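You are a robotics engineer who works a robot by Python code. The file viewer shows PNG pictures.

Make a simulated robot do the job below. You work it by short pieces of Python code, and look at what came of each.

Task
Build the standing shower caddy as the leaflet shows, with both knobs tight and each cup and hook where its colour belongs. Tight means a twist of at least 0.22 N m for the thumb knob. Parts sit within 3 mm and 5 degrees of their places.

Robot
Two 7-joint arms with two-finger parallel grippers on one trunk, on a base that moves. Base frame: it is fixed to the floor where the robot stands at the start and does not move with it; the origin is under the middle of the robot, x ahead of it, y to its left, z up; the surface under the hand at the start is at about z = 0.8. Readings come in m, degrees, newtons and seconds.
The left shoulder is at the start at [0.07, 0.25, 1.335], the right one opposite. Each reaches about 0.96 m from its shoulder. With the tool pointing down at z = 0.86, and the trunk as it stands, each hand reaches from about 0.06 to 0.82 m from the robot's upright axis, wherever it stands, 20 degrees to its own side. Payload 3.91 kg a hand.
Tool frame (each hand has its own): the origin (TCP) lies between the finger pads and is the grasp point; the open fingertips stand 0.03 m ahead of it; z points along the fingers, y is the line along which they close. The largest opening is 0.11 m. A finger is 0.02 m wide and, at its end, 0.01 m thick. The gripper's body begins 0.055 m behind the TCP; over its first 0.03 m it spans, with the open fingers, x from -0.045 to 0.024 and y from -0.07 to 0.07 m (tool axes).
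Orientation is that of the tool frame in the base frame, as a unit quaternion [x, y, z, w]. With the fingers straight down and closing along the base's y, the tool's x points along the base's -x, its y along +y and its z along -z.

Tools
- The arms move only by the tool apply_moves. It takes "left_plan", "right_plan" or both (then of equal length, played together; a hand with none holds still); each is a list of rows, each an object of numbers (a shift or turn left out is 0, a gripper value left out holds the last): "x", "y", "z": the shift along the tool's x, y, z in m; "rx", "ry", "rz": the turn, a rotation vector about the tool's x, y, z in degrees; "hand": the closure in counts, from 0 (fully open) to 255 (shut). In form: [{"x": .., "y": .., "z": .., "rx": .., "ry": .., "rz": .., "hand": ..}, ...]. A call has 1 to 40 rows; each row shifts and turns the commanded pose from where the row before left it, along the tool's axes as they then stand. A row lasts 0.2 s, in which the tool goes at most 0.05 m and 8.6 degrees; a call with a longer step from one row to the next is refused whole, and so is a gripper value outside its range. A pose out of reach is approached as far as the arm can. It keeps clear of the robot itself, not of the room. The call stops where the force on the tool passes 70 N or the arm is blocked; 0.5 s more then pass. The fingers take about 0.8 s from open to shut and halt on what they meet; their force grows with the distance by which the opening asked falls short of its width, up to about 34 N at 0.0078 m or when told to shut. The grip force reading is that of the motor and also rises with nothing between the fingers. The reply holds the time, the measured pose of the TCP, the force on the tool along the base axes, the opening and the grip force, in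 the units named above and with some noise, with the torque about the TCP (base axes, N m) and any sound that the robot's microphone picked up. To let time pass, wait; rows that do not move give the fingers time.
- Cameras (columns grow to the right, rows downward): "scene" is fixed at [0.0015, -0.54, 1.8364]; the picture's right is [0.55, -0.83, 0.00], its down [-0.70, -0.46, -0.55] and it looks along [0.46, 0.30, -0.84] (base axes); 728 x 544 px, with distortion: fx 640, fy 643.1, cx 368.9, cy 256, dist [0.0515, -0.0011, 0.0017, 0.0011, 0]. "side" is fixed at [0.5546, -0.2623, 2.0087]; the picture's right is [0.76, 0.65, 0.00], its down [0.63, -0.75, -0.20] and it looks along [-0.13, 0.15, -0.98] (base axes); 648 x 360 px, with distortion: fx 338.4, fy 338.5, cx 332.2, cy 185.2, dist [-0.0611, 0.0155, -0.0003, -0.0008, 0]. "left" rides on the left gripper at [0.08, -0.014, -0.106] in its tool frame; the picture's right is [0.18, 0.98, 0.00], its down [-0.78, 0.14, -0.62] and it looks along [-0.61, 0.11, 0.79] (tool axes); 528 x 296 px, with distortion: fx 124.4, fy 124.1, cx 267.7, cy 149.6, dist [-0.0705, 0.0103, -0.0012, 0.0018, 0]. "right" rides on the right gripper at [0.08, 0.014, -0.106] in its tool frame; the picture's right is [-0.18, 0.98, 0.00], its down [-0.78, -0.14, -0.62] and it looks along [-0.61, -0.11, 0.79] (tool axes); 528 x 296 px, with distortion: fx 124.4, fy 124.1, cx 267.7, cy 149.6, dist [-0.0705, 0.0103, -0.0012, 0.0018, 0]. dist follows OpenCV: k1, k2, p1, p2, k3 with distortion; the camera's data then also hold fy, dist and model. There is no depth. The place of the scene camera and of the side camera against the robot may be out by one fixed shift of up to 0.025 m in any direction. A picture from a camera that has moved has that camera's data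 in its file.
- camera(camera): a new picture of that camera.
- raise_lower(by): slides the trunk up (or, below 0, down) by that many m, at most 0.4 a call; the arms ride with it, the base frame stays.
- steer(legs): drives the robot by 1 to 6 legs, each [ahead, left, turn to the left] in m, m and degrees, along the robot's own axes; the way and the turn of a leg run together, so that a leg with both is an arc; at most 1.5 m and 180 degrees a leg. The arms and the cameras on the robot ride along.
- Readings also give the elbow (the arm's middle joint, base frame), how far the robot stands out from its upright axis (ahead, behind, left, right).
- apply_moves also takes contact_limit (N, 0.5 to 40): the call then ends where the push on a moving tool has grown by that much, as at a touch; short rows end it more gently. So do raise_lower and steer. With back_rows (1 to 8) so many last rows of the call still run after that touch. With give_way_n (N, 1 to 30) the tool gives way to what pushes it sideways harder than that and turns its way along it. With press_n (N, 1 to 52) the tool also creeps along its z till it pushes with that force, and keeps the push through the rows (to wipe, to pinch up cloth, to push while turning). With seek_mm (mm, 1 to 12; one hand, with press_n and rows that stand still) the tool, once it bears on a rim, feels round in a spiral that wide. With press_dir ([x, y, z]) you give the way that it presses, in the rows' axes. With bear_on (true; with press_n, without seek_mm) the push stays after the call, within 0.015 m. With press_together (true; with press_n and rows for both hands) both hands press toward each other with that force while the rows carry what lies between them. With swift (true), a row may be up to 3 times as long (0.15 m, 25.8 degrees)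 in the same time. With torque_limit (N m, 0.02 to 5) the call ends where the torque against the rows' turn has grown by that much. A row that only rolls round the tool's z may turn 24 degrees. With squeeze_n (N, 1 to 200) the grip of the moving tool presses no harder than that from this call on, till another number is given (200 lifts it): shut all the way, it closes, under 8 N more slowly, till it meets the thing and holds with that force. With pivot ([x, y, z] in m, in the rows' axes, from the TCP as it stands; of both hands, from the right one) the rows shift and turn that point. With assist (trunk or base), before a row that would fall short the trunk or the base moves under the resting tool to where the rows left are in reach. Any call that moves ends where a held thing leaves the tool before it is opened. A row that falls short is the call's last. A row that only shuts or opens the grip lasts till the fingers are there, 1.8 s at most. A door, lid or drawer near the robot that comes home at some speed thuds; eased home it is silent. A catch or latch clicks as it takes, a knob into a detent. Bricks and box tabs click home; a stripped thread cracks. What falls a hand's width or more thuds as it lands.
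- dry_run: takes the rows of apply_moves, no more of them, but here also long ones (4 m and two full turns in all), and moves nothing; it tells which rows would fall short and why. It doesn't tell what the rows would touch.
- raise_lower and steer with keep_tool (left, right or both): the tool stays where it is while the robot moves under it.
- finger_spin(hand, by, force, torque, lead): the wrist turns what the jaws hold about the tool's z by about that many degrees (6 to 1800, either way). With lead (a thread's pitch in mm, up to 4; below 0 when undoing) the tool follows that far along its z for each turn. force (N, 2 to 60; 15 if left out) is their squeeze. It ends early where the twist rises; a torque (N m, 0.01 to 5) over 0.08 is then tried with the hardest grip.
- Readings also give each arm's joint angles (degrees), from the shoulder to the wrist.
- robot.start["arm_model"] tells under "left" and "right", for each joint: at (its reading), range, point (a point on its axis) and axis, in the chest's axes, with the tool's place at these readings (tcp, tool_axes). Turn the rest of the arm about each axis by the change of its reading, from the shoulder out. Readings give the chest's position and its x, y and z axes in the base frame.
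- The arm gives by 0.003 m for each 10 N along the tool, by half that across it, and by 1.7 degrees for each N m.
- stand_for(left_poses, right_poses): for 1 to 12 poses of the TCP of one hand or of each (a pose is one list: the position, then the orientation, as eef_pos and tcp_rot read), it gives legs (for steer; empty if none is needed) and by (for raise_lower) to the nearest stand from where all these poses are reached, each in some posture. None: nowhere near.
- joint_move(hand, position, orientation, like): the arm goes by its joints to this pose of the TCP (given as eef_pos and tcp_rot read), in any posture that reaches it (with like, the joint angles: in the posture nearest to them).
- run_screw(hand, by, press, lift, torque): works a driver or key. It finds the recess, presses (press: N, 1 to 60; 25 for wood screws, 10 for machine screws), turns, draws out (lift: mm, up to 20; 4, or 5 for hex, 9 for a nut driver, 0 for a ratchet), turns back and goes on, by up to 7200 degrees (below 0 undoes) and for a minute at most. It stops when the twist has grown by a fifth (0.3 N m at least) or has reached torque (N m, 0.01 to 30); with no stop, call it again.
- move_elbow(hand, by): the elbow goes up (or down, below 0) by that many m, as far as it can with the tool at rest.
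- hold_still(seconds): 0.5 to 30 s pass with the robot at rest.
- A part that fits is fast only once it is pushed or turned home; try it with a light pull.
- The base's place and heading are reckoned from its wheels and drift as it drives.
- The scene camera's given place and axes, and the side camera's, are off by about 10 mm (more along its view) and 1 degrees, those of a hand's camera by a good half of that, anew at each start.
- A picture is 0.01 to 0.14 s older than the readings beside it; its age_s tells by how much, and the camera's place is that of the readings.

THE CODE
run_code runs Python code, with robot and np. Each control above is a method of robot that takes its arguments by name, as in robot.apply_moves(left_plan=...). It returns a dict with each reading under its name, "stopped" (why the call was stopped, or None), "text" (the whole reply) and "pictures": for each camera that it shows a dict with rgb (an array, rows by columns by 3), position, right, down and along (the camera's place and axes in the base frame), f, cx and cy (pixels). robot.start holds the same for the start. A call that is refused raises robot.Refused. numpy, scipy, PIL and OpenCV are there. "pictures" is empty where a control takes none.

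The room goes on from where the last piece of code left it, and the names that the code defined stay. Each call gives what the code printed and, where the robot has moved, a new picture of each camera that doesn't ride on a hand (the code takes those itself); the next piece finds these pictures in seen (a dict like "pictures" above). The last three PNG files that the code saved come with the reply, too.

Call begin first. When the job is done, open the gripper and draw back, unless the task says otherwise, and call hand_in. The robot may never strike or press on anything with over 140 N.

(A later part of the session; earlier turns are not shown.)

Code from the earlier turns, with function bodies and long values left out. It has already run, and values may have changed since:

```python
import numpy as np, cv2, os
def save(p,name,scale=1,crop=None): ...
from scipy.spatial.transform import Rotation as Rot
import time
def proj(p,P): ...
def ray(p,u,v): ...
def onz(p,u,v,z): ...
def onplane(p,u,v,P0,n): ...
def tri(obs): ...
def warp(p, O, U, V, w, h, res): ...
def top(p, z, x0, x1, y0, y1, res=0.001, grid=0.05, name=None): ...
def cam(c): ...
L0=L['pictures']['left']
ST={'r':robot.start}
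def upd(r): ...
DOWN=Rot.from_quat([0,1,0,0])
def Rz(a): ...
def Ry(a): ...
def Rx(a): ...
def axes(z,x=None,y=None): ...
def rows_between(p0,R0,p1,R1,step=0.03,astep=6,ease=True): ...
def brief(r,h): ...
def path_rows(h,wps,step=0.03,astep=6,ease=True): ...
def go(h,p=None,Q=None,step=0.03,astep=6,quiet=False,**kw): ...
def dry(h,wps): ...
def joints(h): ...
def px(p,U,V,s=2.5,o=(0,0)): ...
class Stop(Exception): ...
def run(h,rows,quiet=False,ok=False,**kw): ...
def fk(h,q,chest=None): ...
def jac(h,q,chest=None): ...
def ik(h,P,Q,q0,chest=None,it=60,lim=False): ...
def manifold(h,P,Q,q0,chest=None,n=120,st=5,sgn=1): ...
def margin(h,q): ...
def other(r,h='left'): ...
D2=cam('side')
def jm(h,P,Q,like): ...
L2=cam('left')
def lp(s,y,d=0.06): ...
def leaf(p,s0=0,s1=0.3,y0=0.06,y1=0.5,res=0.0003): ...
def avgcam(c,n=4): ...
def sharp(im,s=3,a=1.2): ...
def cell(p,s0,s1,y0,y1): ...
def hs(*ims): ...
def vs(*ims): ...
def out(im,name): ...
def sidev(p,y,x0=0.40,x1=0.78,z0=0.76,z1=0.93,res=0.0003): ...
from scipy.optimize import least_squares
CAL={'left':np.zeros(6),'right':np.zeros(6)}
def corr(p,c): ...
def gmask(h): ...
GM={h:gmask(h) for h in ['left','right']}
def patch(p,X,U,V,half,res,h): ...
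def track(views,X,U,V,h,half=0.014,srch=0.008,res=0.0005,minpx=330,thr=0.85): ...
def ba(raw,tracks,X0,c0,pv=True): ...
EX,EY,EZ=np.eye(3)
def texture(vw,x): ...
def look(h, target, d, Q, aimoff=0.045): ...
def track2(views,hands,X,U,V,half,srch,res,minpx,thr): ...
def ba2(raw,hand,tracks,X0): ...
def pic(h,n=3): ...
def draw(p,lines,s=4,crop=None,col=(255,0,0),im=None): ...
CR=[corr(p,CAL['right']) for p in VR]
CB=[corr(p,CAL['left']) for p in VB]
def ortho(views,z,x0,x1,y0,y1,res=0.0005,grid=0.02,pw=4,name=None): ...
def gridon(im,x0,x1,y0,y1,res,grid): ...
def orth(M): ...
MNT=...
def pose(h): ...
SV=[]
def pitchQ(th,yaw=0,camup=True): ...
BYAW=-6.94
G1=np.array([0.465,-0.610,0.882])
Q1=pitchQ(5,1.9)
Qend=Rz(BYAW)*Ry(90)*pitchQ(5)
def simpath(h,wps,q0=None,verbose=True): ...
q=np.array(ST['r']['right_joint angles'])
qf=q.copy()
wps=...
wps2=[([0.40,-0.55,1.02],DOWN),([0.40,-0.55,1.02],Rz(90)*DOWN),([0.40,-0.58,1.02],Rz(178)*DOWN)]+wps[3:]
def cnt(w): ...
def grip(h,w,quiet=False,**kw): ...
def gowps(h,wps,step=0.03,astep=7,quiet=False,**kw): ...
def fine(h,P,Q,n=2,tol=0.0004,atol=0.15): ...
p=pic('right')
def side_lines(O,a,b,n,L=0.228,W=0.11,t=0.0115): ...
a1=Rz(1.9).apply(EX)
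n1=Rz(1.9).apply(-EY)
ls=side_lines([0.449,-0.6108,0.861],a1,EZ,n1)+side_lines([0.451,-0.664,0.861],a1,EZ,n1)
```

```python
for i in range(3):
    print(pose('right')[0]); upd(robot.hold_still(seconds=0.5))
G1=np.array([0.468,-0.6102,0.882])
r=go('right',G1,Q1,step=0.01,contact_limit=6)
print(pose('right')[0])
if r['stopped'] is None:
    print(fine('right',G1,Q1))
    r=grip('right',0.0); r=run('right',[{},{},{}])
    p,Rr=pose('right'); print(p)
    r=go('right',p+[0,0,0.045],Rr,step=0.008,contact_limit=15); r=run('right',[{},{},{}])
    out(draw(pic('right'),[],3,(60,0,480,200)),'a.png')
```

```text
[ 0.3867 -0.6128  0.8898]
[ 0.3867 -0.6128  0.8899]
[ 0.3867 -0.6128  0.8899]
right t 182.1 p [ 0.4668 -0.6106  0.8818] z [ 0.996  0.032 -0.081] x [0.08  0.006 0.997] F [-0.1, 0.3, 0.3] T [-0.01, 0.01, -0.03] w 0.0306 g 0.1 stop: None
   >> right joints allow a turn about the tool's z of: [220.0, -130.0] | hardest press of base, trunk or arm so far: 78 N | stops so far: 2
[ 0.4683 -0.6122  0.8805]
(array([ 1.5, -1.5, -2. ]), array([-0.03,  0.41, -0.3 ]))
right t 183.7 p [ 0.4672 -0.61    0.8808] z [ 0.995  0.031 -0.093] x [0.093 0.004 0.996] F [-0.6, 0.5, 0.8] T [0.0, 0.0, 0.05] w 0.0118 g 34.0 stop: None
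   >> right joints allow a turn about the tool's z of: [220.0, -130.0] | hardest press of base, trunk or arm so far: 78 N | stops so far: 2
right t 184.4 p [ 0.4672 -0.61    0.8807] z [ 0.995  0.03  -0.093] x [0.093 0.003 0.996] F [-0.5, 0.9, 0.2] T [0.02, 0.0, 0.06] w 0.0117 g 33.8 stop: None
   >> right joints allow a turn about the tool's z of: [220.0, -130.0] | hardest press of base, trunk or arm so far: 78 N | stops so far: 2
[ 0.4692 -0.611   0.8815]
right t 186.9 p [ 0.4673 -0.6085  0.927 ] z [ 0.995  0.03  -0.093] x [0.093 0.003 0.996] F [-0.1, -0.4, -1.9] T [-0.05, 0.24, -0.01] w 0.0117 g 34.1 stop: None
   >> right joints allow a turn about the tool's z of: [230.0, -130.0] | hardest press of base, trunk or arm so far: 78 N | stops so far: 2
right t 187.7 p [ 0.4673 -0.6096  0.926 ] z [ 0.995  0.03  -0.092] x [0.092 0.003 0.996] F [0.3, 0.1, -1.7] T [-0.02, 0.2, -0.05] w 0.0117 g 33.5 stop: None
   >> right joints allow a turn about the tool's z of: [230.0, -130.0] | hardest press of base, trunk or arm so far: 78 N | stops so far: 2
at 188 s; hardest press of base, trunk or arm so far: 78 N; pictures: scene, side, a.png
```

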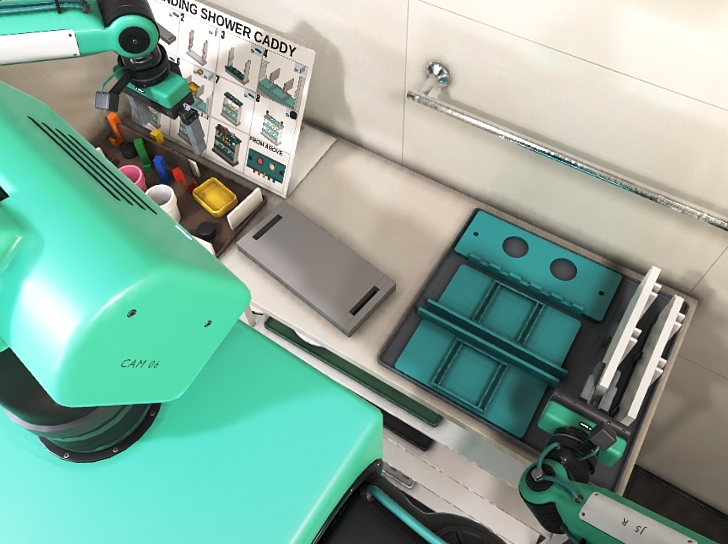

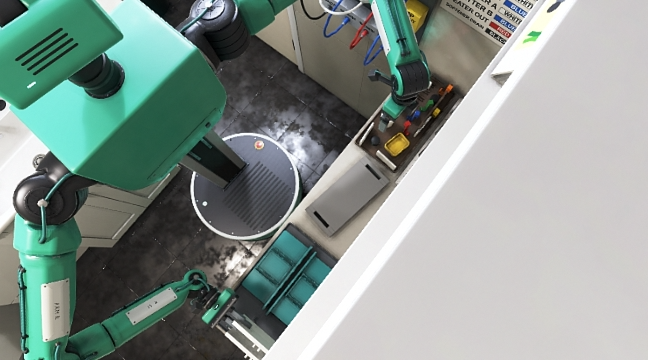

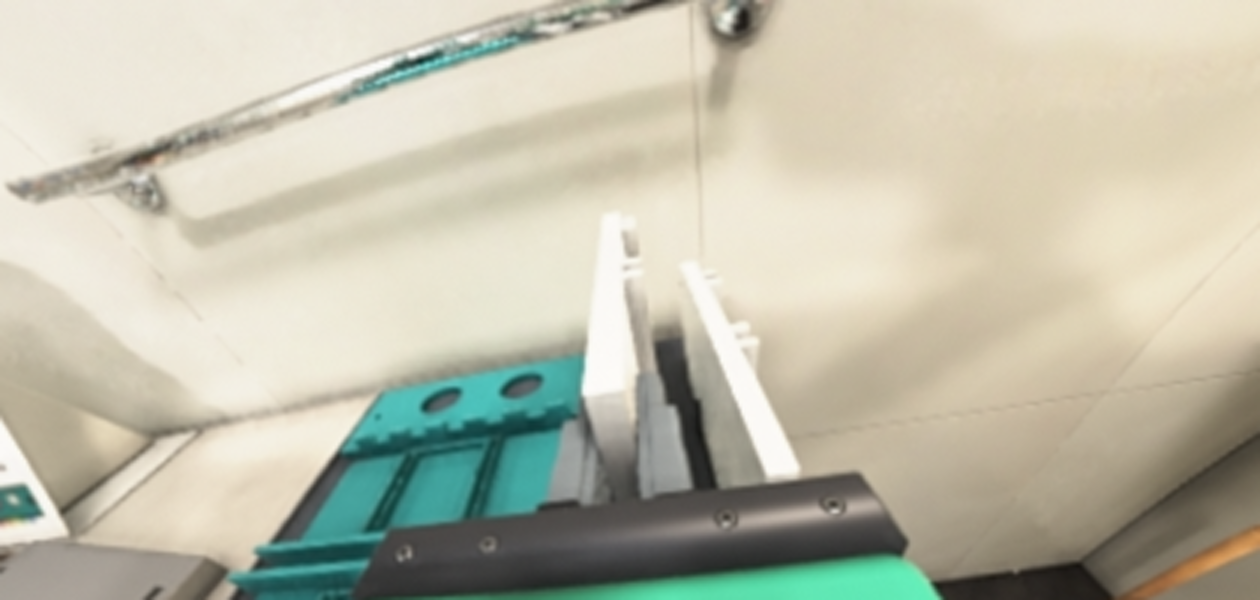

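```python
Qend=Rz(BYAW)*Ry(90)*pitchQ(5)
wps=[([0.43,-0.60,0.96],pitchQ(5,1.9)),([0.42,-0.45,0.99],pitchQ(12)),([0.42,-0.38,1.06],pitchQ(40)),([0.44,-0.33,1.12],pitchQ(70)),([0.45,-0.3,1.12],Qend)]
simpath('right',wps); dry('right',wps)
gowps('right',wps,step=0.025,astep=5); joints('right')
go('left',[0.46,0.0,0.93],DOWN,quiet=True)
base=None; rec=[]
for k in range(10):
    d=[(0.004,0,0),(0,0.004,0),(-0.004,0,0),(0,-0.004,0),(0,0,0.004)][k%5]
    upd(robot.apply_moves(left_plan=[dict(x=d[0],y=d[1],z=d[2]),{},dict(x=-d[0],y=-d[1],z=-d[2]),{},{}]))
    p=pic('left')
    if base is None: base=p
    q=dict(base); q['rgb']=p['rgb']
    A=patch(base,np.array([0.467,0.043,0.8235]),EX,EY,0.05,0.0005,'left')[0].mean(2); B=patch(q,np.array([0.467,0.043,0.8235]),EX,EY,0.05,0.0005,'left')[0].mean(2)
    W=np.eye(2,3,dtype=np.float32); cv2.findTransformECC(A,B,W,cv2.MOTION_TRANSLATION)
    print('img',-W[:,2]*0.5,'cam',np.round((p['tp']-[0.46,0,0.93])*1000,1),np.round(np.degrees((p['tR']*DOWN.inv()).as_rotvec()),2),'tcp',np.round((np.array(ST['r']['left_eef_pos'])-[0.46,0,0.93])*1000,1))
```

```text
[  55.   60. -120.  119.  -56.  -80.  -54.] elbow [ 0.2  -0.89  1.21] wrist [ 0.24 -0.61  0.98] m 25 e 0.0
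[  53.   41. -112.  126.  -38.  -95.  -73.] elbow [ 0.28 -0.8   1.15] wrist [ 0.23 -0.45  1.03] m 18 e 0.0
[  60.   32.  -93.  134.    9. -101.  -85.] elbow [ 0.33 -0.75  1.17] wrist [ 0.27 -0.38  1.18] m 10 e 0.0
[  66.   22.  -73.  121.   53. -107.  -93.] elbow [ 0.38 -0.69  1.19] wrist [ 0.37 -0.33  1.3 ] m 8 e 0.0
[  64.   15.  -65.  104.   74. -112.  -92.] elbow [ 0.38 -0.64  1.18] wrist [ 0.47 -0.3   1.31] m 3 e 0.0
every row is in reach
right t 195.9 p [ 0.4486 -0.298   1.1187] z [-0.086  0.007 -0.996] x [ 0.99  -0.116 -0.086] F [-1.2, 0.3, -2.8] T [-0.01, -0.07, -0.01] w 0.0117 g 33.7 stop: None
   >> right joints allow a turn about the tool's z of: [260.0, -80.0] | hardest press of base, trunk or arm so far: 78 N | stops so far: 2
right [75.6, 18.6, -78.1, 105.1, 83.5, -100.3, -88.5] elbow [0.4002, -0.6616, 1.2468]
img [ 0. -0.] cam [ 0.9 -0.  -1.2] [-0.09 -0.04  0.19] tcp [-0.5 -0.9  0.7]
img [-0.4355  0.0402] cam [ 0.6  0.3 -1.7] [-0.1  -0.04  0.19] tcp [-0.9 -0.7  0.2]
img [-0.7063  0.1929] cam [-0.3 -0.6  0.6] [-0.09 -0.05  0.2 ] tcp [-1.2 -0.1  0.6]
img [-0.9183 -0.1152] cam [-1.2  0.4 -0.2] [-0.1  -0.05  0.29] tcp [-0.1 -0.2 -0.1]
img [-0.7616  0.2139] cam [ 0.1  0.  -1.3] [-0.04 -0.05  0.23] tcp [ 0.   1.1 -0.4]
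img [-0.0225  0.2295] cam [-0.1 -1.6  0.6] [-0.11 -0.03  0.2 ] tcp [-1.5  0.7  2.4]
img [-0.0827  0.2249] cam [ 0.1 -1.4  0.1] [-0.12 -0.03  0.21] tcp [-1.1 -0.2  1.3]
img [-0.4593  0.3166] cam [-0.7  1.  -0.6] [-0.06  0.04  0.27] tcp [-1.3  0.1  0.8]
img [-0.1176  0.0243] cam [-0.5  0.6 -0.7] [-0.04  0.05  0.27] tcp [-0.9 -0.3  0.8]
img [-0.9109  1.2775] cam [-1.7  1.  -0.1] [-0.1  -0.04  0.26] tcp [-0.9  0.9  0.5]
at 210 s; hardest press of base, trunk or arm so far: 78 N; pictures: scene, side
```

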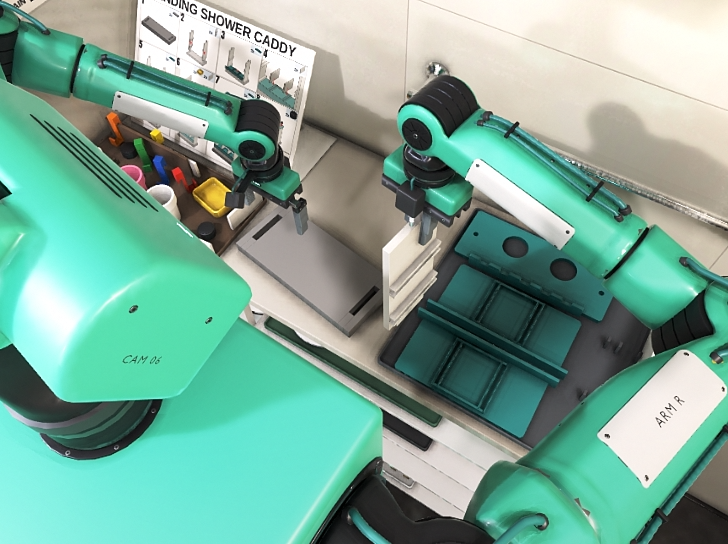

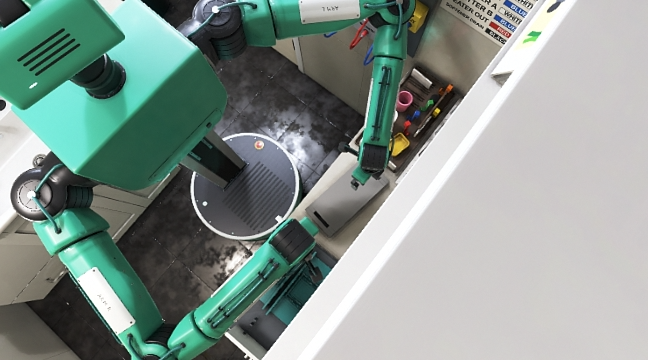

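```python
EST={}
def meas(h):
    p=cam(h); M=np.stack([p['right'],p['down'],p['along']],1); Rt=orth(M@MNT[h][1].T); tp=p['position']-Rt@MNT[h][0]
    return 0.45*tp+0.55*np.array(ST['r'][h+'_eef_pos']),Rot.from_matrix(Rt)
def defl(h,Rr):
    F=np.array(ST['r'][h+'_wrist_force'])
    if np.linalg.norm(F)<4: return np.zeros(3)
    return Rr.apply(Rr.inv().apply(F)*[0.00015,0.00015,0.0003])
def reset(h):
    p,Rr=meas(h); EST[h]=[p-defl(h,Rr),Rr,0.00047**2]
def pose(h):
    if h not in EST: reset(h)
    return EST[h][0].copy(),EST[h][1]
def integ(p,Rr,rows,pivot=None):
    for w in rows:
        t=np.array([w.get(k,0) for k in 'xyz']); dR=Rot.from_rotvec(np.radians([w.get(k,0) for k in('rx','ry','rz')]))
        p=p+Rr.apply(t); Rr=Rr*dR
    return p,Rr
def run(h,rows,quiet=False,ok=False,**kw):
    p0,R0_=pose(h)
    for i in range(0,len(rows),40):
        r=upd(robot.apply_moves(**{h+'_plan':rows[i:i+40]},**kw))
        if r['stopped']: break
    pp,Rp=integ(p0,R0_,rows); pm,Rm=meas(h); pm=pm-defl(h,Rm)
    if r['stopped'] or any(k in kw for k in('press_n','give_way_n','pivot','assist')) or np.linalg.norm(pp-pm)>0.003+0.01*np.linalg.norm(pp-p0):
        if not r['stopped'] and not kw: print('  (off the plan by mm',np.round((pm-pp)*1000,1),')')
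        EST[h]=[pm,Rm,0.00047**2]
    else:
        d=np.linalg.norm(pp-p0)+0.1*(R0_.inv()*Rp).magnitude()
        if d>1e-6 or any('hand' in w for w in rows):
            v=EST[h][2]+0.00015**2+(0.006*d)**2; K=v/(v+0.00047**2)
            EST[h]=[pp+K*(pm-pp),Rm,v*(1-K)]
    if not quiet or r['stopped']: brief(r,h)
    if 'leant' in r['text']: raise Stop('lean')
    if r['stopped'] and not ok and 'contact_limit' not in kw and 'torque_limit' not in kw: raise Stop(r['stopped'])
    return r
def brief(r,h):
    p,Rr=np.array(r[h+'_eef_pos']),Rot.from_quat(r[h+'_tcp_rot']); M=Rr.as_matrix()
    print(h,'t',r['t'],'p',p,'z',np.round(M[:,2],3),'x',np.round(M[:,0],3),'F',r[h+'_wrist_force'],'T',r[h+'_ft_torque'],'w',r[h+'_width'],'g',r[h+'_gripper_force'],'stop:',r['stopped'])
    std=('t:','left_','right_','trunk travel','robot x','stands out','chest ','left joints allow','right joints allow','stops so far','stopped in row')
    ex=[l for l in r['text'].split('\n') if l.strip() and not l.startswith(std) and l!='hardest press of base, trunk or arm so far: 78 N']
    if ex: print('   >>',' | '.join(ex))
def pic(h,n=3):
    time.sleep(0.15)
    p=avgcam(h,n); M=np.stack([p['right'],p['down'],p['along']],1); Rt=orth(M@MNT[h][1].T); Rr=Rot.from_matrix(Rt)
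    tp=pose(h)[0]+defl(h,Rr); p['position']=tp+Rt@MNT[h][0]
    q=corr(p,CAL[h]); q['h']=h; q['tR']=Rr; q['tp']=tp
    return q
def other(r,h='left'):
    upd(r); EST.clear(); brief(r,h); print(r['robot x, y, heading'],r['chest position'],r['stands out']); joints('left'); joints('right')
    if r['stopped'] or 'leant' in r['text']: raise Stop(str(r['stopped']))
    return r
def jm(h,P,Q,like):
    r=robot.joint_move(hand=h,position=[float(v) for v in P],orientation=[float(v) for v in Q.as_quat()],like=[float(v) for v in like])
    upd(r); EST.pop(h,None); brief(r,h); joints(h)
    if r['stopped'] or 'leant' in r['text']: raise Stop(str(r['stopped']))
    return r
def fine(h,P,Q,n=1):
    for i in range(n):
        p,Rr=pose(h); run(h,rows_between(p,Rr,P,Q,0.01,3)+[{}],quiet=True)
    p,Rr=pose(h); return np.round((p-P)*1000,1),np.round(np.degrees((Rr*Q.inv()).as_rotvec()),2)
def bestpost(h,P,Q,chest,q3=-105):
    q0=np.array([85,30,q3,95,85,-75,0.]); best=None
    for q7 in(-90,0,90):
        q0[6]=q7; q,e=ik(h,np.array(P,float),Q,q0,chest)
        for k in range(12):
            p,M,pts,J=jac(h,q,chest); nv=np.linalg.svd(J)[2][-1]
            q,e=ik(h,np.array(P,float),Q,q+nv*np.clip((q3-q[2])/nv[2],-10,10),chest,it=10)
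        q[6]=(q[6]+180)%360-180
        if e<1e-3: return q,fk(h,q,chest)[2]
    return None,None
tg=[('right',[0.49,0.04,1.03],Qend),('right',[0.39,-0.075,0.89],Rz(90)*DOWN),('right',[0.63,-0.43,0.84],Rz(90)*DOWN),('right',[0.39,-0.075,1.06],Rz(90)*DOWN),('left',[0.5,0.46,0.88],DOWN),('left',[0.44,-0.205,1.07],DOWN),('left',[0.45,0.2,0.88],DOWN)]
for b in [(0,-0.24,15),(0,-0.27,12),(0,-0.2,8)]:
    ch=(np.array([b[0]+0.004,b[1],1.335]),Rz(b[2]).as_matrix()); print(b)
    for h,P,Q in tg:
        q,pts=bestpost(h,P,Q,ch); print('  ',h,P,None if q is None else (np.round(q),np.round(pts[3],2),round(margin(h,q))))
```

```text
(0, -0.24, 15)
   right [0.49, 0.04, 1.03] (array([  87.,   -3., -105.,   74.,   97.,  -74.,  -82.]), array([ 0.5 , -0.32,  1.31]), 20)
   right [0.39, -0.075, 0.89] (array([  67.,   10., -105.,   99.,   64.,  -76.,   20.]), array([ 0.5 , -0.42,  1.18]), 33)
   right [0.63, -0.43, 0.84] (array([  68.,   50., -105.,   87.,   76.,  -58.,  -32.]), array([ 0.45, -0.68,  1.23]), 42)
   right [0.39, -0.075, 1.06] (array([  92.,    9., -105.,  110.,   87.,  -76.,   26.]), array([ 0.53, -0.41,  1.34]), 32)
   left [0.5, 0.46, 0.88] (array([  72.,   47., -105.,   49.,  100.,  -61.,  -14.]), array([0.19, 0.36, 1.25]), 42)
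   left [0.44, -0.205, 1.07] (array([  93.,    7., -105.,  106.,   90.,  -75.,   83.]), array([0.38, 0.15, 1.36]), 30)
   left [0.45, 0.2, 0.88] (array([  71.,   50., -105.,   95.,   74.,  -62.,   35.]), array([0.17, 0.37, 1.25]), 42)
(0, -0.27, 12)
   right [0.49, 0.04, 1.03] (array([  87.,  -12., -105.,   64.,   99.,  -75.,  -86.]), array([ 0.48, -0.32,  1.31]), 11)
   right [0.39, -0.075, 0.89] (array([  67.,    2., -105.,   92.,   66.,  -76.,   17.]), array([ 0.48, -0.42,  1.18]), 25)
   right [0.63, -0.43, 0.84] (array([  69.,   43., -105.,   84.,   76.,  -60.,  -31.]), array([ 0.45, -0.69,  1.22]), 42)
   right [0.39, -0.075, 1.06] (array([  92.,    2., -105.,  103.,   89.,  -75.,   23.]), array([ 0.51, -0.41,  1.35]), 25)
   left [0.5, 0.46, 0.88] (array([  71.,   51., -105.,   45.,  103.,  -61.,  -20.]), array([0.2 , 0.33, 1.25]), 42)
   left [0.44, -0.205, 1.07] (array([  93.,   14., -105.,  110.,   88.,  -76.,   84.]), array([0.38, 0.15, 1.35]), 34)
   left [0.45, 0.2, 0.88] (array([  71.,   56., -105.,   95.,   76.,  -61.,   31.]), array([0.17, 0.35, 1.25]), 42)
(0, -0.2, 8)
   right [0.49, 0.04, 1.03] (array([  87.,   -7., -105.,   75.,   97.,  -75.,  -85.]), array([ 0.48, -0.32,  1.31]), 16)
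   right [0.39, -0.075, 0.89] (array([  66.,    8., -105.,   99.,   63.,  -77.,   15.]), array([ 0.47, -0.43,  1.17]), 31)
   right [0.63, -0.43, 0.84] (array([  69.,   44., -105.,   81.,   78.,  -59.,  -39.]), array([ 0.42, -0.66,  1.22]), 42)
   right [0.39, -0.075, 1.06] (array([  92.,    7., -105.,  111.,   86.,  -76.,   21.]), array([ 0.5 , -0.42,  1.34]), 30)
   left [0.5, 0.46, 0.88] (array([  71.,   60., -105.,   65.,   95.,  -58.,   -4.]), array([0.19, 0.42, 1.26]), 42)
   left [0.44, -0.205, 1.07] (array([  93.,    9., -105.,  107.,   89.,  -75.,   90.]), array([0.42, 0.15, 1.36]), 32)
   left [0.45, 0.2, 0.88] (array([  70.,   57., -105.,  102.,   71.,  -62.,   44.]), array([0.2 , 0.41, 1.25]), 42)
at 210 s; hardest press of base, trunk or arm so far: 78 N; pictures: none, as the robot has not moved
```

```python
c0=corr(L0,CAL['left']); c2=corr(L2,CAL['left'])
for a,b in [((1033,133),(1160,357)),((853,160),(1008,165)),((842,50),(1130,130)),((900,67),(1200,193))]:
    print(tri([px(c0,*a),px(c2,*b)]))
go('left',[0.42,0.12,1.05],DOWN,quiet=True)
Qv=axes([-0.25,0.6,-0.75],x=[-0.9,-0.4,0])
go('left',[0.40,0.22,1.05],Qv); joints('left'); pa=pic('left')
save(pa,'a.png',2.5); save(cam('side'),'b.png',6,(280,0,460,100))
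go('left',[0.42,0.10,1.05],DOWN,quiet=True)
```

```text
(array([0.3036, 0.4273, 1.0469]), [[-4.0, 15.2], [12.2, -3.5]])
(array([0.3003, 0.4883, 0.8386]), [[0.0, 0.4], [0.4, -0.4]])
(array([0.2684, 0.4249, 0.9152]), [[-0.8, 8.4], [12.2, -6.6]])
(array([0.2753, 0.4271, 0.9706]), [[-0.1, 1.2], [1.7, -0.8]])
left t 214.2 p [0.401  0.2186 1.051 ] z [-0.248  0.605 -0.756] x [-0.921 -0.39  -0.01 ] F [0.4, 0.1, -0.1] T [0.0, 0.0, 0.03] w 0.1101 g 0.0 stop: None
left [91.6, 70.9, -115.0, 111.8, 64.5, -105.4, 66.8] elbow [0.1785, 0.3202, 1.3405]
at 217 s; hardest press of base, trunk or arm so far: 78 N; pictures: scene, side, a.png, b.png
```

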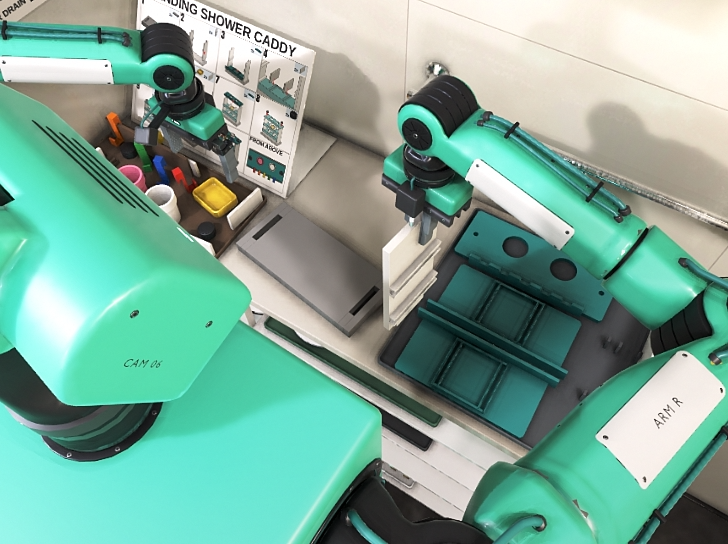

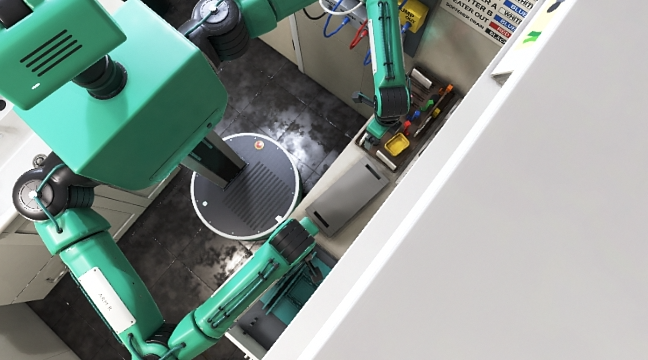

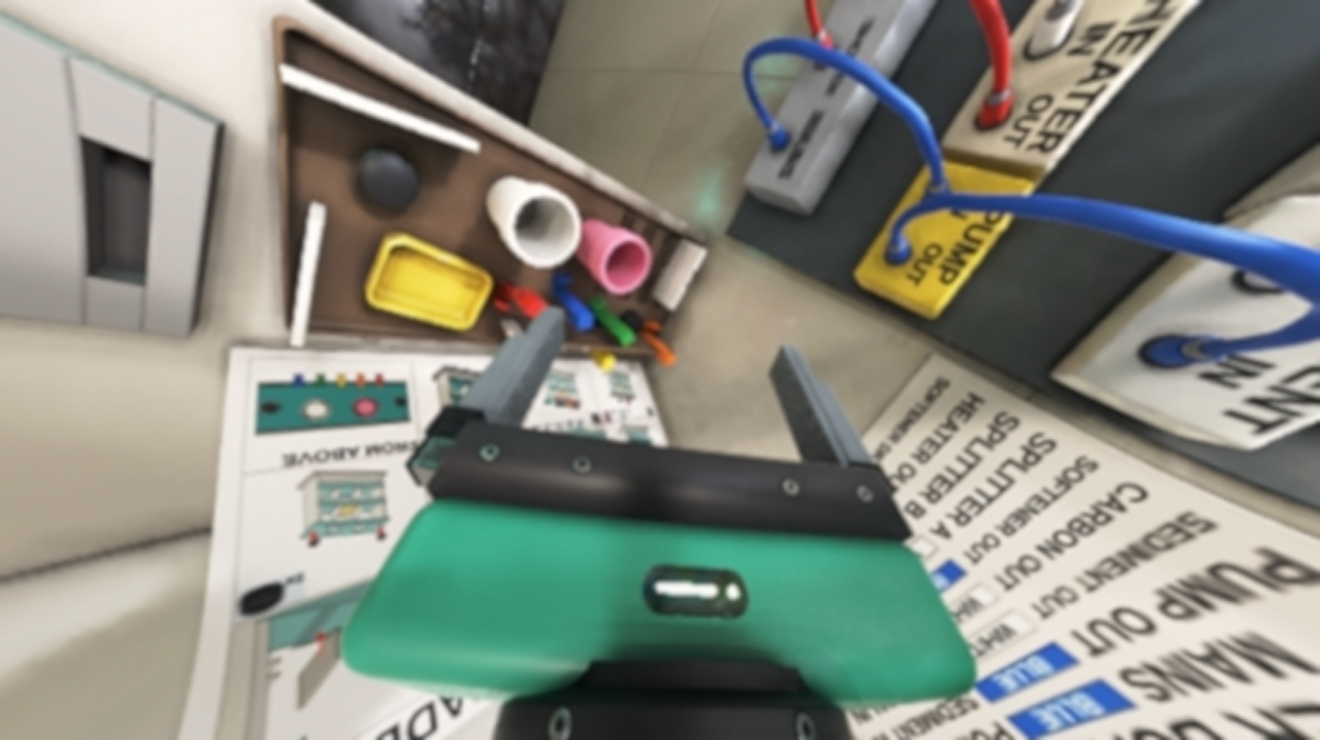

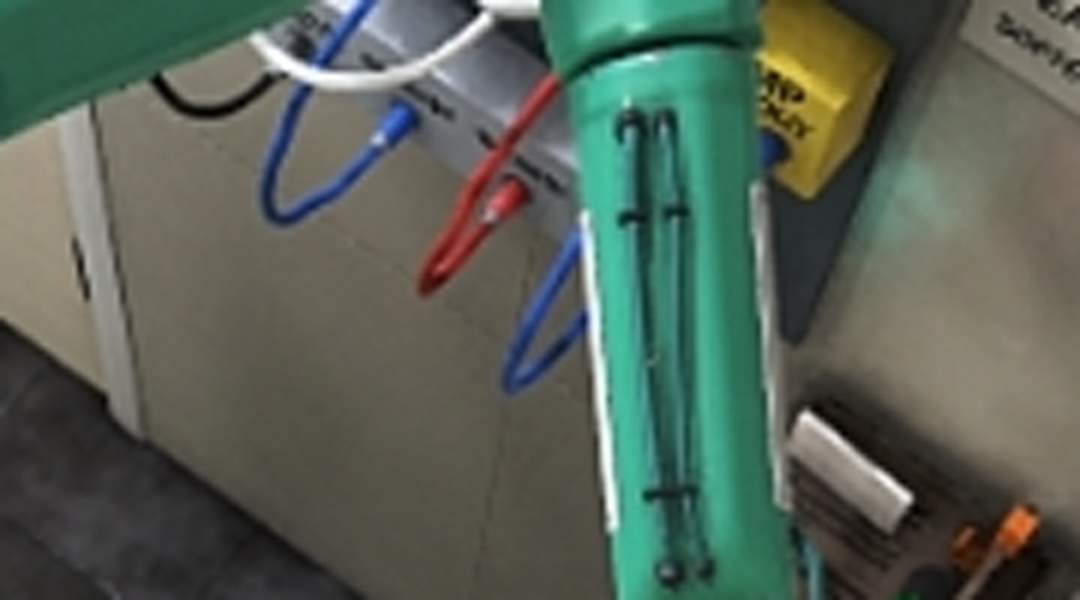

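```python
save(D2,'a.png',7,(290,0,440,90))
out(vs(cv2.resize(CR[8]['rgb'][170:296,0:190],None,fx=6,fy=6,interpolation=cv2.INTER_CUBIC),cv2.resize(CR[9]['rgb'][170:296,0:190],None,fx=6,fy=6,interpolation=cv2.INTER_CUBIC)),'b.png')
print('loop',tri([px(pa,752,62),(D2,365,64)]))
print('mains port',tri([px(pa,778,137),(D2,381,47)]),'pump out',tri([px(pa,897,250),(D2,408,25)]))
for y in (0.30,0.35,0.40,0.44): print(y,onplane(*px(pa,1165,352),[0,y,0],EY),onplane(*px(pa,1310,275),[0,y,0],EY),onplane(*px(pa,1050,205),[0,y,0],EY))
```

```text
loop (array([0.2087, 0.319 , 0.9104]), [[-0.0, 3.7], [-1.5, 0.2]])
mains port (array([0.1989, 0.4344, 0.8765]), [[-0.5, 1.7], [-1.1, -0.2]]) pump out (array([0.2635, 0.4539, 1.0439]), [[-2.3, 3.0], [-2.1, -1.0]])
0.3 [0.2992 0.3    1.1777] [0.2692 0.3    1.182 ] [0.2623 0.3    1.1199]
0.35 [0.2847 0.35   1.1926] [0.2467 0.35   1.1981] [0.2381 0.35   1.1196]
0.4 [0.2702 0.4    1.2075] [0.2243 0.4    1.2141] [0.2139 0.4    1.1192]
0.44 [0.2587 0.44   1.2194] [0.2064 0.44   1.227 ] [0.1945 0.44   1.1189]
at 217 s; hardest press of base, trunk or arm so far: 78 N; pictures: a.png, b.png
```

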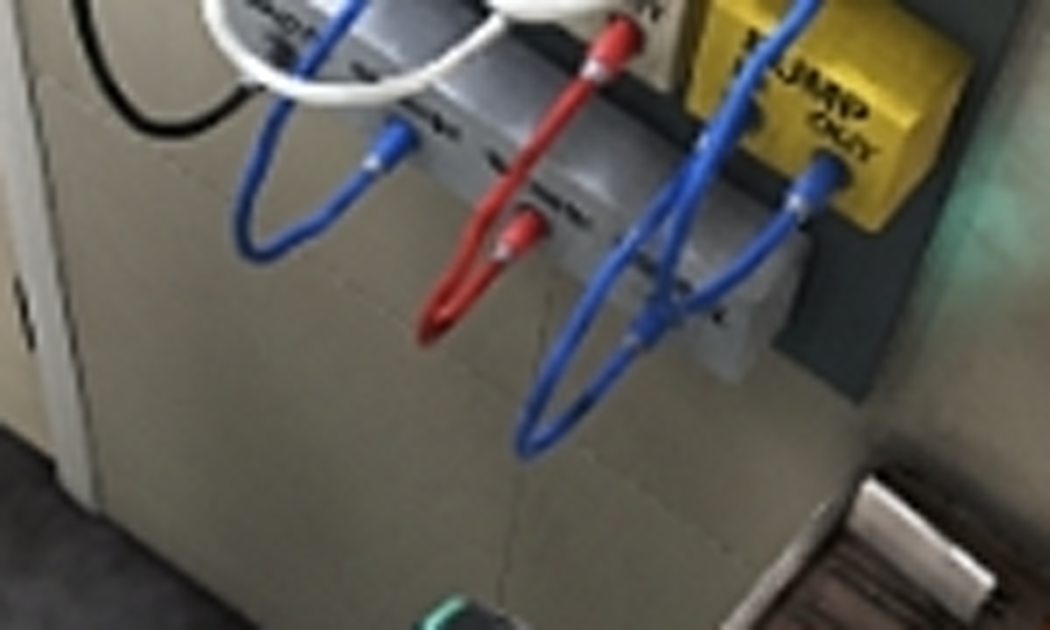

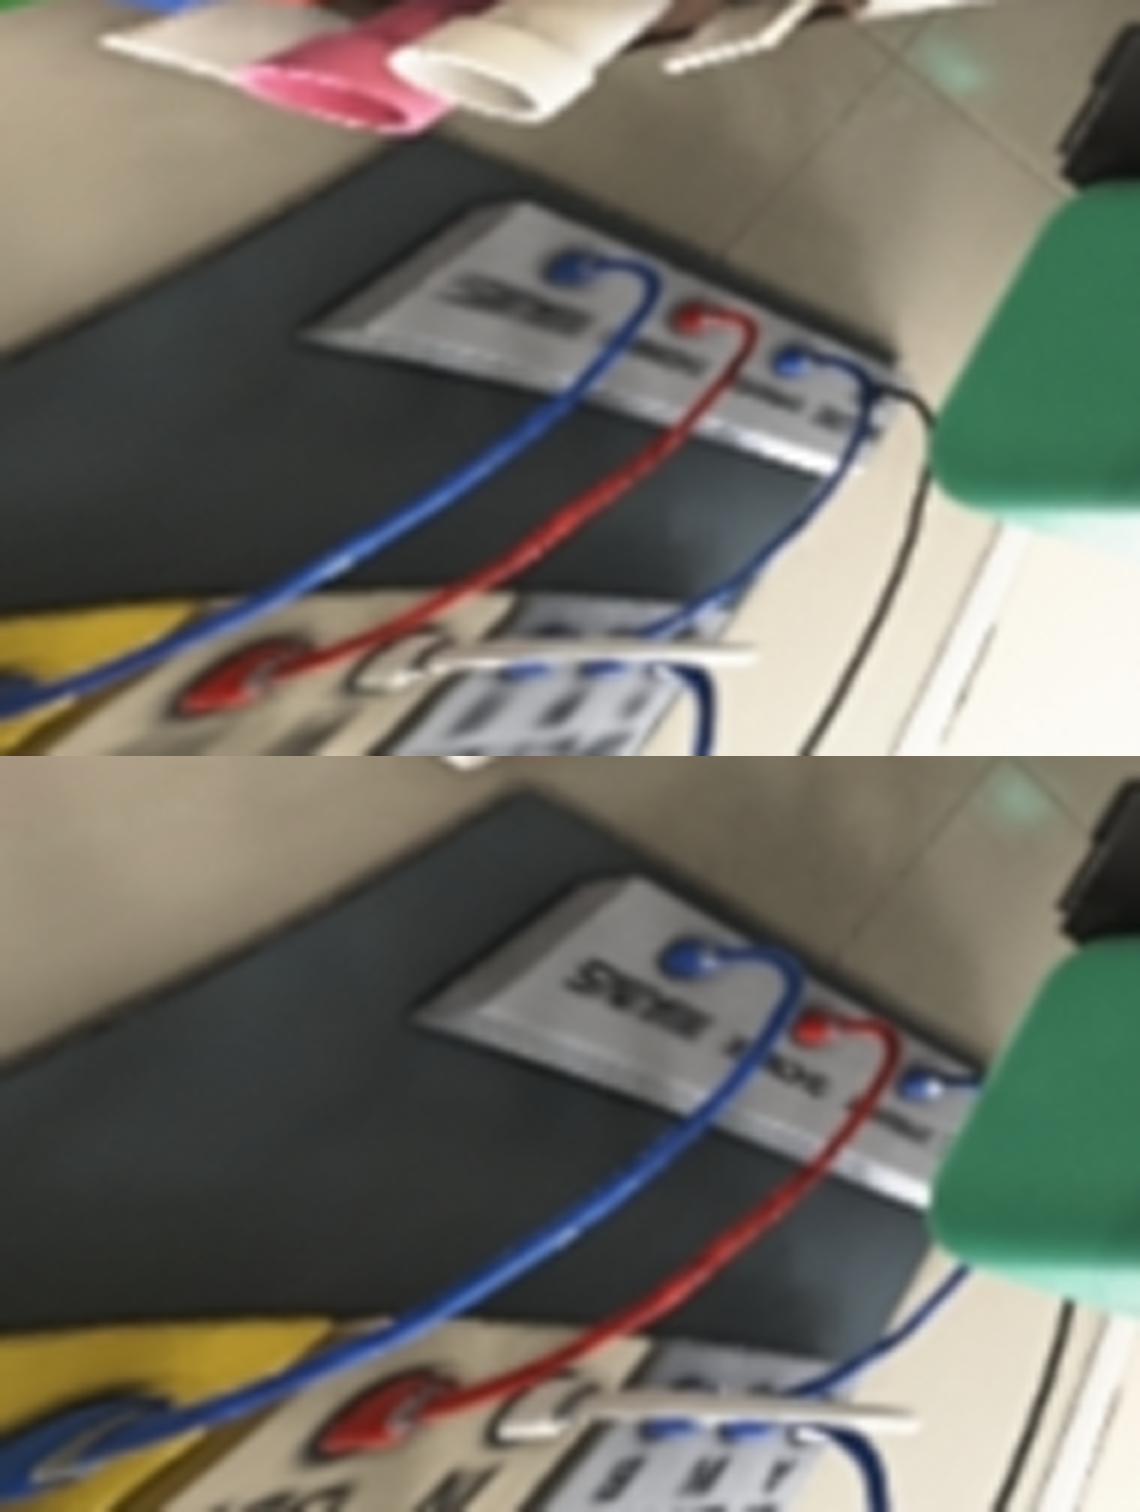

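```python
go('left',[0.50,0.10,1.05],DOWN,quiet=True)
other(robot.steer(legs=[[0.04,0,0],[0,0,17]],keep_tool='left'))
print(pose('right'))
```

```text
left t 222.1 p [0.4939 0.1072 1.0505] z [ 0.006  0.002 -1.   ] x [-1.    -0.006 -0.006] F [-0.5, -0.6, 0.4] T [-0.01, 0.01, -0.03] w 0.1101 g 0.0 stop: None
[-0.0002, -0.2988, 17.8] [0.0038, -0.2994, 1.3331] [0.65, 0.29, 0.601, 0.426]
left [89.8, 45.3, -103.3, 99.6, 87.2, -76.5, 37.5] elbow [0.1882, 0.3051, 1.3324]
right [76.4, 18.5, -77.9, 105.3, 84.2, -100.6, -88.2] elbow [0.5325, -0.5119, 1.2464]
(array([ 0.4644, -0.1509,  1.12  ]), Rotation.from_matrix(array([[ 0.9777,  0.1919, -0.0851],
                            [ 0.1911, -0.9814, -0.0176],
                            [-0.0869,  0.0009, -0.9962]])))
at 222 s; hardest press of base, trunk or arm so far: 78 N; pictures: scene, side
```

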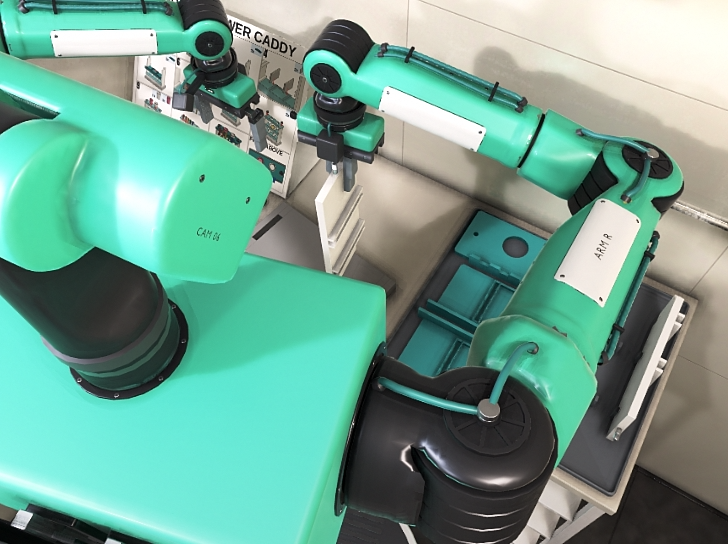

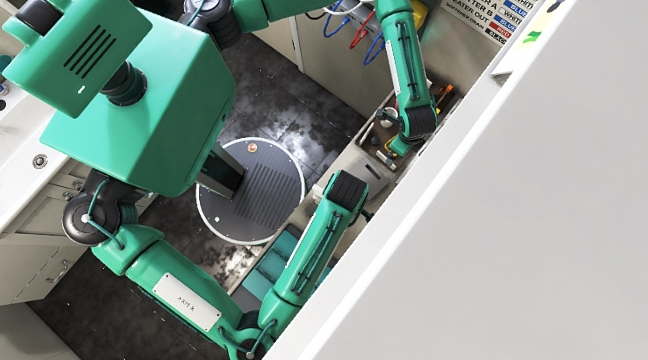

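```python
from scipy.ndimage import map_coordinates
def box(x0,x1,y0,y1,z0,z1): return np.array([[min(x0,x1),min(y0,y1),min(z0,z1)],[max(x0,x1),max(y0,y1),max(z0,z1)]],float)
def bedges(b):
    E=[]
    for ax in range(3):
        o=[i for i in range(3) if i!=ax]
        for i in (0,1):
            for j in (0,1):
                A=np.zeros(3);B=np.zeros(3); A[ax]=b[0,ax];B[ax]=b[1,ax]; A[o[0]]=B[o[0]]=b[i,o[0]]; A[o[1]]=B[o[1]]=b[j,o[1]]; E.append((A,B))
    return E
def hidden(boxes,C,P,eps=0.0003):
    hid=np.zeros(len(P),bool); d=P-C; d=np.where(np.abs(d)<1e-9,1e-9,d)
    for b in boxes:
        t0=(b[0]+eps-C)/d; t1=(b[1]-eps-C)/d; tn=np.minimum(t0,t1).max(1); tf=np.maximum(t0,t1).min(1)
        hid|=(tn<tf)&(tn<1)&(tf>0)
    return hid
def samples(edges,ds=0.004,trim=0.002):
    S=[]
    for k,(A,B) in enumerate(edges):
        L=np.linalg.norm(B-A); n=max(1,int((L-2*trim)/ds))
        S+=[(k,s) for s in (np.linspace(trim/L,1-trim/L,n) if n>1 else [0.5])]
    return np.array([s[0] for s in S]),np.array([s[1] for s in S])
def vis(p,boxes,Pl,O,Rr,occ=()):
    Pw=O+Rr.apply(Pl); uv=np.nan_to_num(proj(p,Pw),nan=-50); d=Pw-p['position']
    ok=(uv[:,0]>4)&(uv[:,0]<p['rgb'].shape[1]-5)&(uv[:,1]>4)&(uv[:,1]<p['rgb'].shape[0]-5)&((d@p['along'])/np.linalg.norm(d,axis=1)>0.38)
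    m=p.get('mask',GM.get(p.get('h')))
    if m is not None: ok&=m[np.clip(uv[:,1],0,295).astype(int),np.clip(uv[:,0],0,527).astype(int)]>0
    ok&=~hidden(boxes,Rr.inv().apply(p['position']-O),Pl)
    for bx,O2,R2 in occ: ok&=~hidden(bx,R2.inv().apply(p['position']-O2),R2.inv().apply(Pw-O2),-0.002)
    return ok
def fit(views,model,O,Rr,free=(1,1,1,1,1,1),par=(),srch=(4,2.5,1.5),occ=(),frames=None,prior=None,gmin=3,verbose=True):
    # model(par)->(boxes,edges); frames: per view (O_f,R_f) of the frame the object is fixed in
    par=np.array(par,float); O=np.array(O,float); free=np.array(free,bool); x=np.zeros(6+len(par)); act=np.r_[free,np.ones(len(par),bool)]
    if frames is None: frames=[(np.zeros(3),Rot.identity())]*len(views)
    ek,es=samples(model(par)[1])
    def state(x):
        bx,E=model(par+x[6:]); E=np.array(E); Pl=E[ek,0]+es[:,None]*(E[ek,1]-E[ek,0]); Tl=E[ek,1]-E[ek,0]
        return bx,Pl,Tl/np.linalg.norm(Tl,axis=1)[:,None],O+x[:3],Rot.from_rotvec(x[3:6])*Rr
    for sr in srch:
        bx,Pl,Tl,O1,R1=state(x); OB=[]
        for p,(Of,Rf) in zip(views,frames):
            Ow=Of+Rf.apply(O1); Rw=Rf*R1; ok=vis(p,bx,Pl,Ow,Rw,occ); idx=np.where(ok)[0]
            if len(idx)==0: OB.append(None); continue
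            uv=proj(p,Ow+Rw.apply(Pl[idx])); tv=proj(p,Ow+Rw.apply(Pl[idx]+Tl[idx]*0.001))-uv; ln_=np.linalg.norm(tv,axis=1); tv/=ln_[:,None]; nv=np.stack([-tv[:,1],tv[:,0]],1)
            ts=np.arange(-sr-0.5,sr+0.51,0.25); im=p['rgb'].astype(np.float32); prof=0
            for a in(-1,0,1):
                q=uv[:,None]+nv[:,None]*ts[None,:,None]+a*tv[:,None]
                prof=prof+cv2.remap(im,q[...,0].astype(np.float32),q[...,1].astype(np.float32),cv2.INTER_CUBIC)/3
            g=np.linalg.norm(prof[:,4:]-prof[:,:-4],axis=2)/np.sqrt(3); tt=ts[2:-2]
            pk=(g[:,1:-1]>=g[:,:-2])&(g[:,1:-1]>=g[:,2:]); sc=np.where(pk,np.sqrt(g[:,1:-1])*np.exp(-0.5*(tt[1:-1]/(0.8*sr))**2),0)
            j=sc.argmax(1)+1; ii=np.arange(len(idx)); gm=g[ii,j]; den=g[ii,j-1]-2*gm+g[ii,j+1]
            off=tt[j]+0.25*0.5*(g[ii,j-1]-g[ii,j+1])/np.where(np.abs(den)<1e-6,-1e-6,den)
            good=(sc.max(1)>0)&(gm>gmin)&(ln_>0.1)
            OB.append((idx[good],(uv+nv*off[:,None])[good],nv[good],np.minimum(1,gm[good]/20)**0.5*np.minimum(1,ln_[good]/0.4)))
        def f(xa):
            xx=x.copy(); xx[act]=xa; _,Pl,_,O1,R1=state(xx); r=[]
            for p,(Of,Rf),ob in zip(views,frames,OB):
                if ob is None or len(ob[0])==0: continue
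                r.append(((proj(p,Of+Rf.apply(O1+R1.apply(Pl[ob[0]])))-ob[1])*ob[2]).sum(1)*ob[3])
            r=np.nan_to_num(np.concatenate(r))/0.3; r=r/np.sqrt(np.sqrt(1+(r/1.2)**2))
            pr=np.r_[[0.01]*3,[0.1]*3,[0.005]*len(par)] if prior is None else np.array(prior)
            return np.r_[r,(xx/pr)[act]]
        s=least_squares(f,x[act],x_scale=1e-3,max_nfev=15); x[act]=s.x
    sdv=np.zeros(len(x)); sdv[act]=np.sqrt(np.diag(np.linalg.pinv(s.jac.T@s.jac)))
    _,_,_,O1,R1=state(x)
    if verbose: print('fit n',len(s.fun),'rms',round(s.fun.std()*0.3,2),'O',O1,'dO',np.round(x[:3]*1000,1),'dR',np.round(np.degrees(x[3:6]),2),'par',par+x[6:],'sd',np.round(sdv*1000,1))
    return O1,R1,par+x[6:]
def overlay(p,items,s=4,crop=None,margin=14,occ=()):
    pts=[]
    for (bx,E),O,Rr in items:
        ek,es=samples(E,0.002,0.0001); E=np.array(E); Pl=E[ek,0]+es[:,None]*(E[ek,1]-E[ek,0]); pts.append((O+Rr.apply(Pl))[vis(p,bx,Pl,O,Rr,occ)])
    pts=np.concatenate(pts); uv=proj(p,pts)
    if crop is None:
        lo=np.maximum(uv.min(0)-margin,0).astype(int); hi=np.minimum(uv.max(0)+margin,[528,296]).astype(int); crop=(lo[0],lo[1],hi[0],hi[1])
    x0,y0,x1,y1=crop; im=cv2.resize(p['rgb'][y0:y1,x0:x1],None,fx=s,fy=s,interpolation=cv2.INTER_CUBIC)
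    for u in (uv-[x0,y0]+.5)*s-.5: cv2.circle(im,(int(round(u[0]*4)),int(round(u[1]*4))),3,(255,0,0),-1,cv2.LINE_AA,2)
    return im
def tile(ims,W=1600):
    rows=[];cur=[];w=0
    for im in ims:
        if cur and w+im.shape[1]>W: rows.append(cur);cur=[];w=0
        cur.append(im);w+=im.shape[1]
    rows.append(cur); Wm=max(sum(i.shape[1] for i in r) for r in rows); R_=[]
    for r in rows:
        H=max(i.shape[0] for i in r); c=np.zeros((H,Wm,3),np.uint8);x=0
        for i in r: c[:i.shape[0],x:x+i.shape[1]]=i; x+=i.shape[1]
        R_.append(c)
    return np.vstack(R_)
def rect(x0,x1,y0,y1,z):
    P=[np.array(v,float) for v in [(x0,y0,z),(x1,y0,z),(x1,y1,z),(x0,y1,z)]]; return [(P[i],P[(i+1)%4]) for i in range(4)]
# base frame: origin at top centre, x to the back, y to the left
def m_base(par=(0.0705,0.0122,0.13,0.29)):
    sl,sw,D,W=par; E=rect(-D/2,D/2,-W/2,W/2,0)
    for s in(1,-1): E+=rect(-sl/2,sl/2,s*.125-sw/2,s*.125+sw/2,0)
    return [box(-D/2,D/2,-W/2,W/2,-0.0235,0)],E
BO,BR_,bpar=fit(CR[9:]+CB,m_base,[0.452,-0.081,0.8235],Rz(BYAW),free=(1,1,1,0,0,1),par=(0.07,0.012,0.13,0.29),srch=(2,1.5))
# side frame: origin at shoulder (base top) centre, z up, y = rail side is -y
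def m_side(par=(0.228,0.11,0.0117,0.02,0.069)):
    L,W,t,tl,tw=par
    bx=[box(-W/2,W/2,-t/2,t/2,0,L),box(-tw/2,tw/2,-t/2,t/2,-tl,0)]
    E=bedges(bx[0])+[e for e in bedges(bx[1]) if min(e[0][2],e[1][2])<0]
    for zc in(0.038,0.128):
        for s in(1,-1): bx.append(box(-W/2,W/2,-t/2-0.01,-t/2,zc+s*0.005,zc+s*0.012))
    return bx,E
go('right',[0.47,-0.10,1.10],Qend); joints('right')
p,Rr=pose('right')
# expected side pose in the tool frame
Rs0=Rot.from_matrix(np.stack([EZ,Rz(1.9).apply(EY),-a1],1)); Os0=np.array([0.449,-0.6108,0.861])+a1*0.228
Qg=pitchQ(5.3,1.75); HO=Qg.inv().apply(Os0-[0.468,-0.6103,0.881]); HR=Qg.inv()*Rs0
print(HO,p+Rr.apply(HO),(Rr*HR).as_matrix())
PV=[]
for P,Q in [([0.46,0.08,0.97],Rz(-40)*DOWN),([0.50,0.06,0.93],Rz(-90)*DOWN),([0.40,0.05,0.93],Rz(-40)*Ry(-20)*DOWN),([0.45,0.04,0.92],DOWN)]:
    go('left',P,Q,quiet=True); PV.append(pic('left'))
joints('left')
out(tile([overlay(v,[(m_base(bpar),BO,BR_),(m_side(),p+Rr.apply(HO),Rr*HR)],3) for v in PV]),'a.png')
```

```text
fit n 4209 rms 0.3 O [ 0.4519 -0.0811  0.824 ] dO [-0.1 -0.1  0.5] dR [ 0.    0.   -0.01] par [0.0701 0.0119 0.1296 0.2897] sd [0.  0.  0.  0.  0.  0.2 0.1 0.  0.  0.1]
right t 224.0 p [ 0.4699 -0.0991  1.1003] z [-0.086  0.009 -0.996] x [ 0.989 -0.122 -0.086] F [-0.7, -0.5, -2.2] T [-0.03, -0.06, -0.01] w 0.0117 g 34.3 stop: None
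right [74.8, 12.3, -78.5, 97.3, 80.6, -98.3, -72.4] elbow [0.5262, -0.4683, 1.2342]
[-0.0006 -0.0007  0.2099] [ 0.4517 -0.0965  0.8912] [[ 0.9922  0.1242 -0.0061]
 [-0.1242  0.9923  0.0001]
 [ 0.0061  0.0007  1.    ]]
left [73.0, 41.4, -101.4, 102.8, 71.4, -71.3, 48.1] elbow [0.1984, 0.2835, 1.2354]
at 234 s; hardest press of base, trunk or arm so far: 78 N; pictures: scene, side, a.png
```

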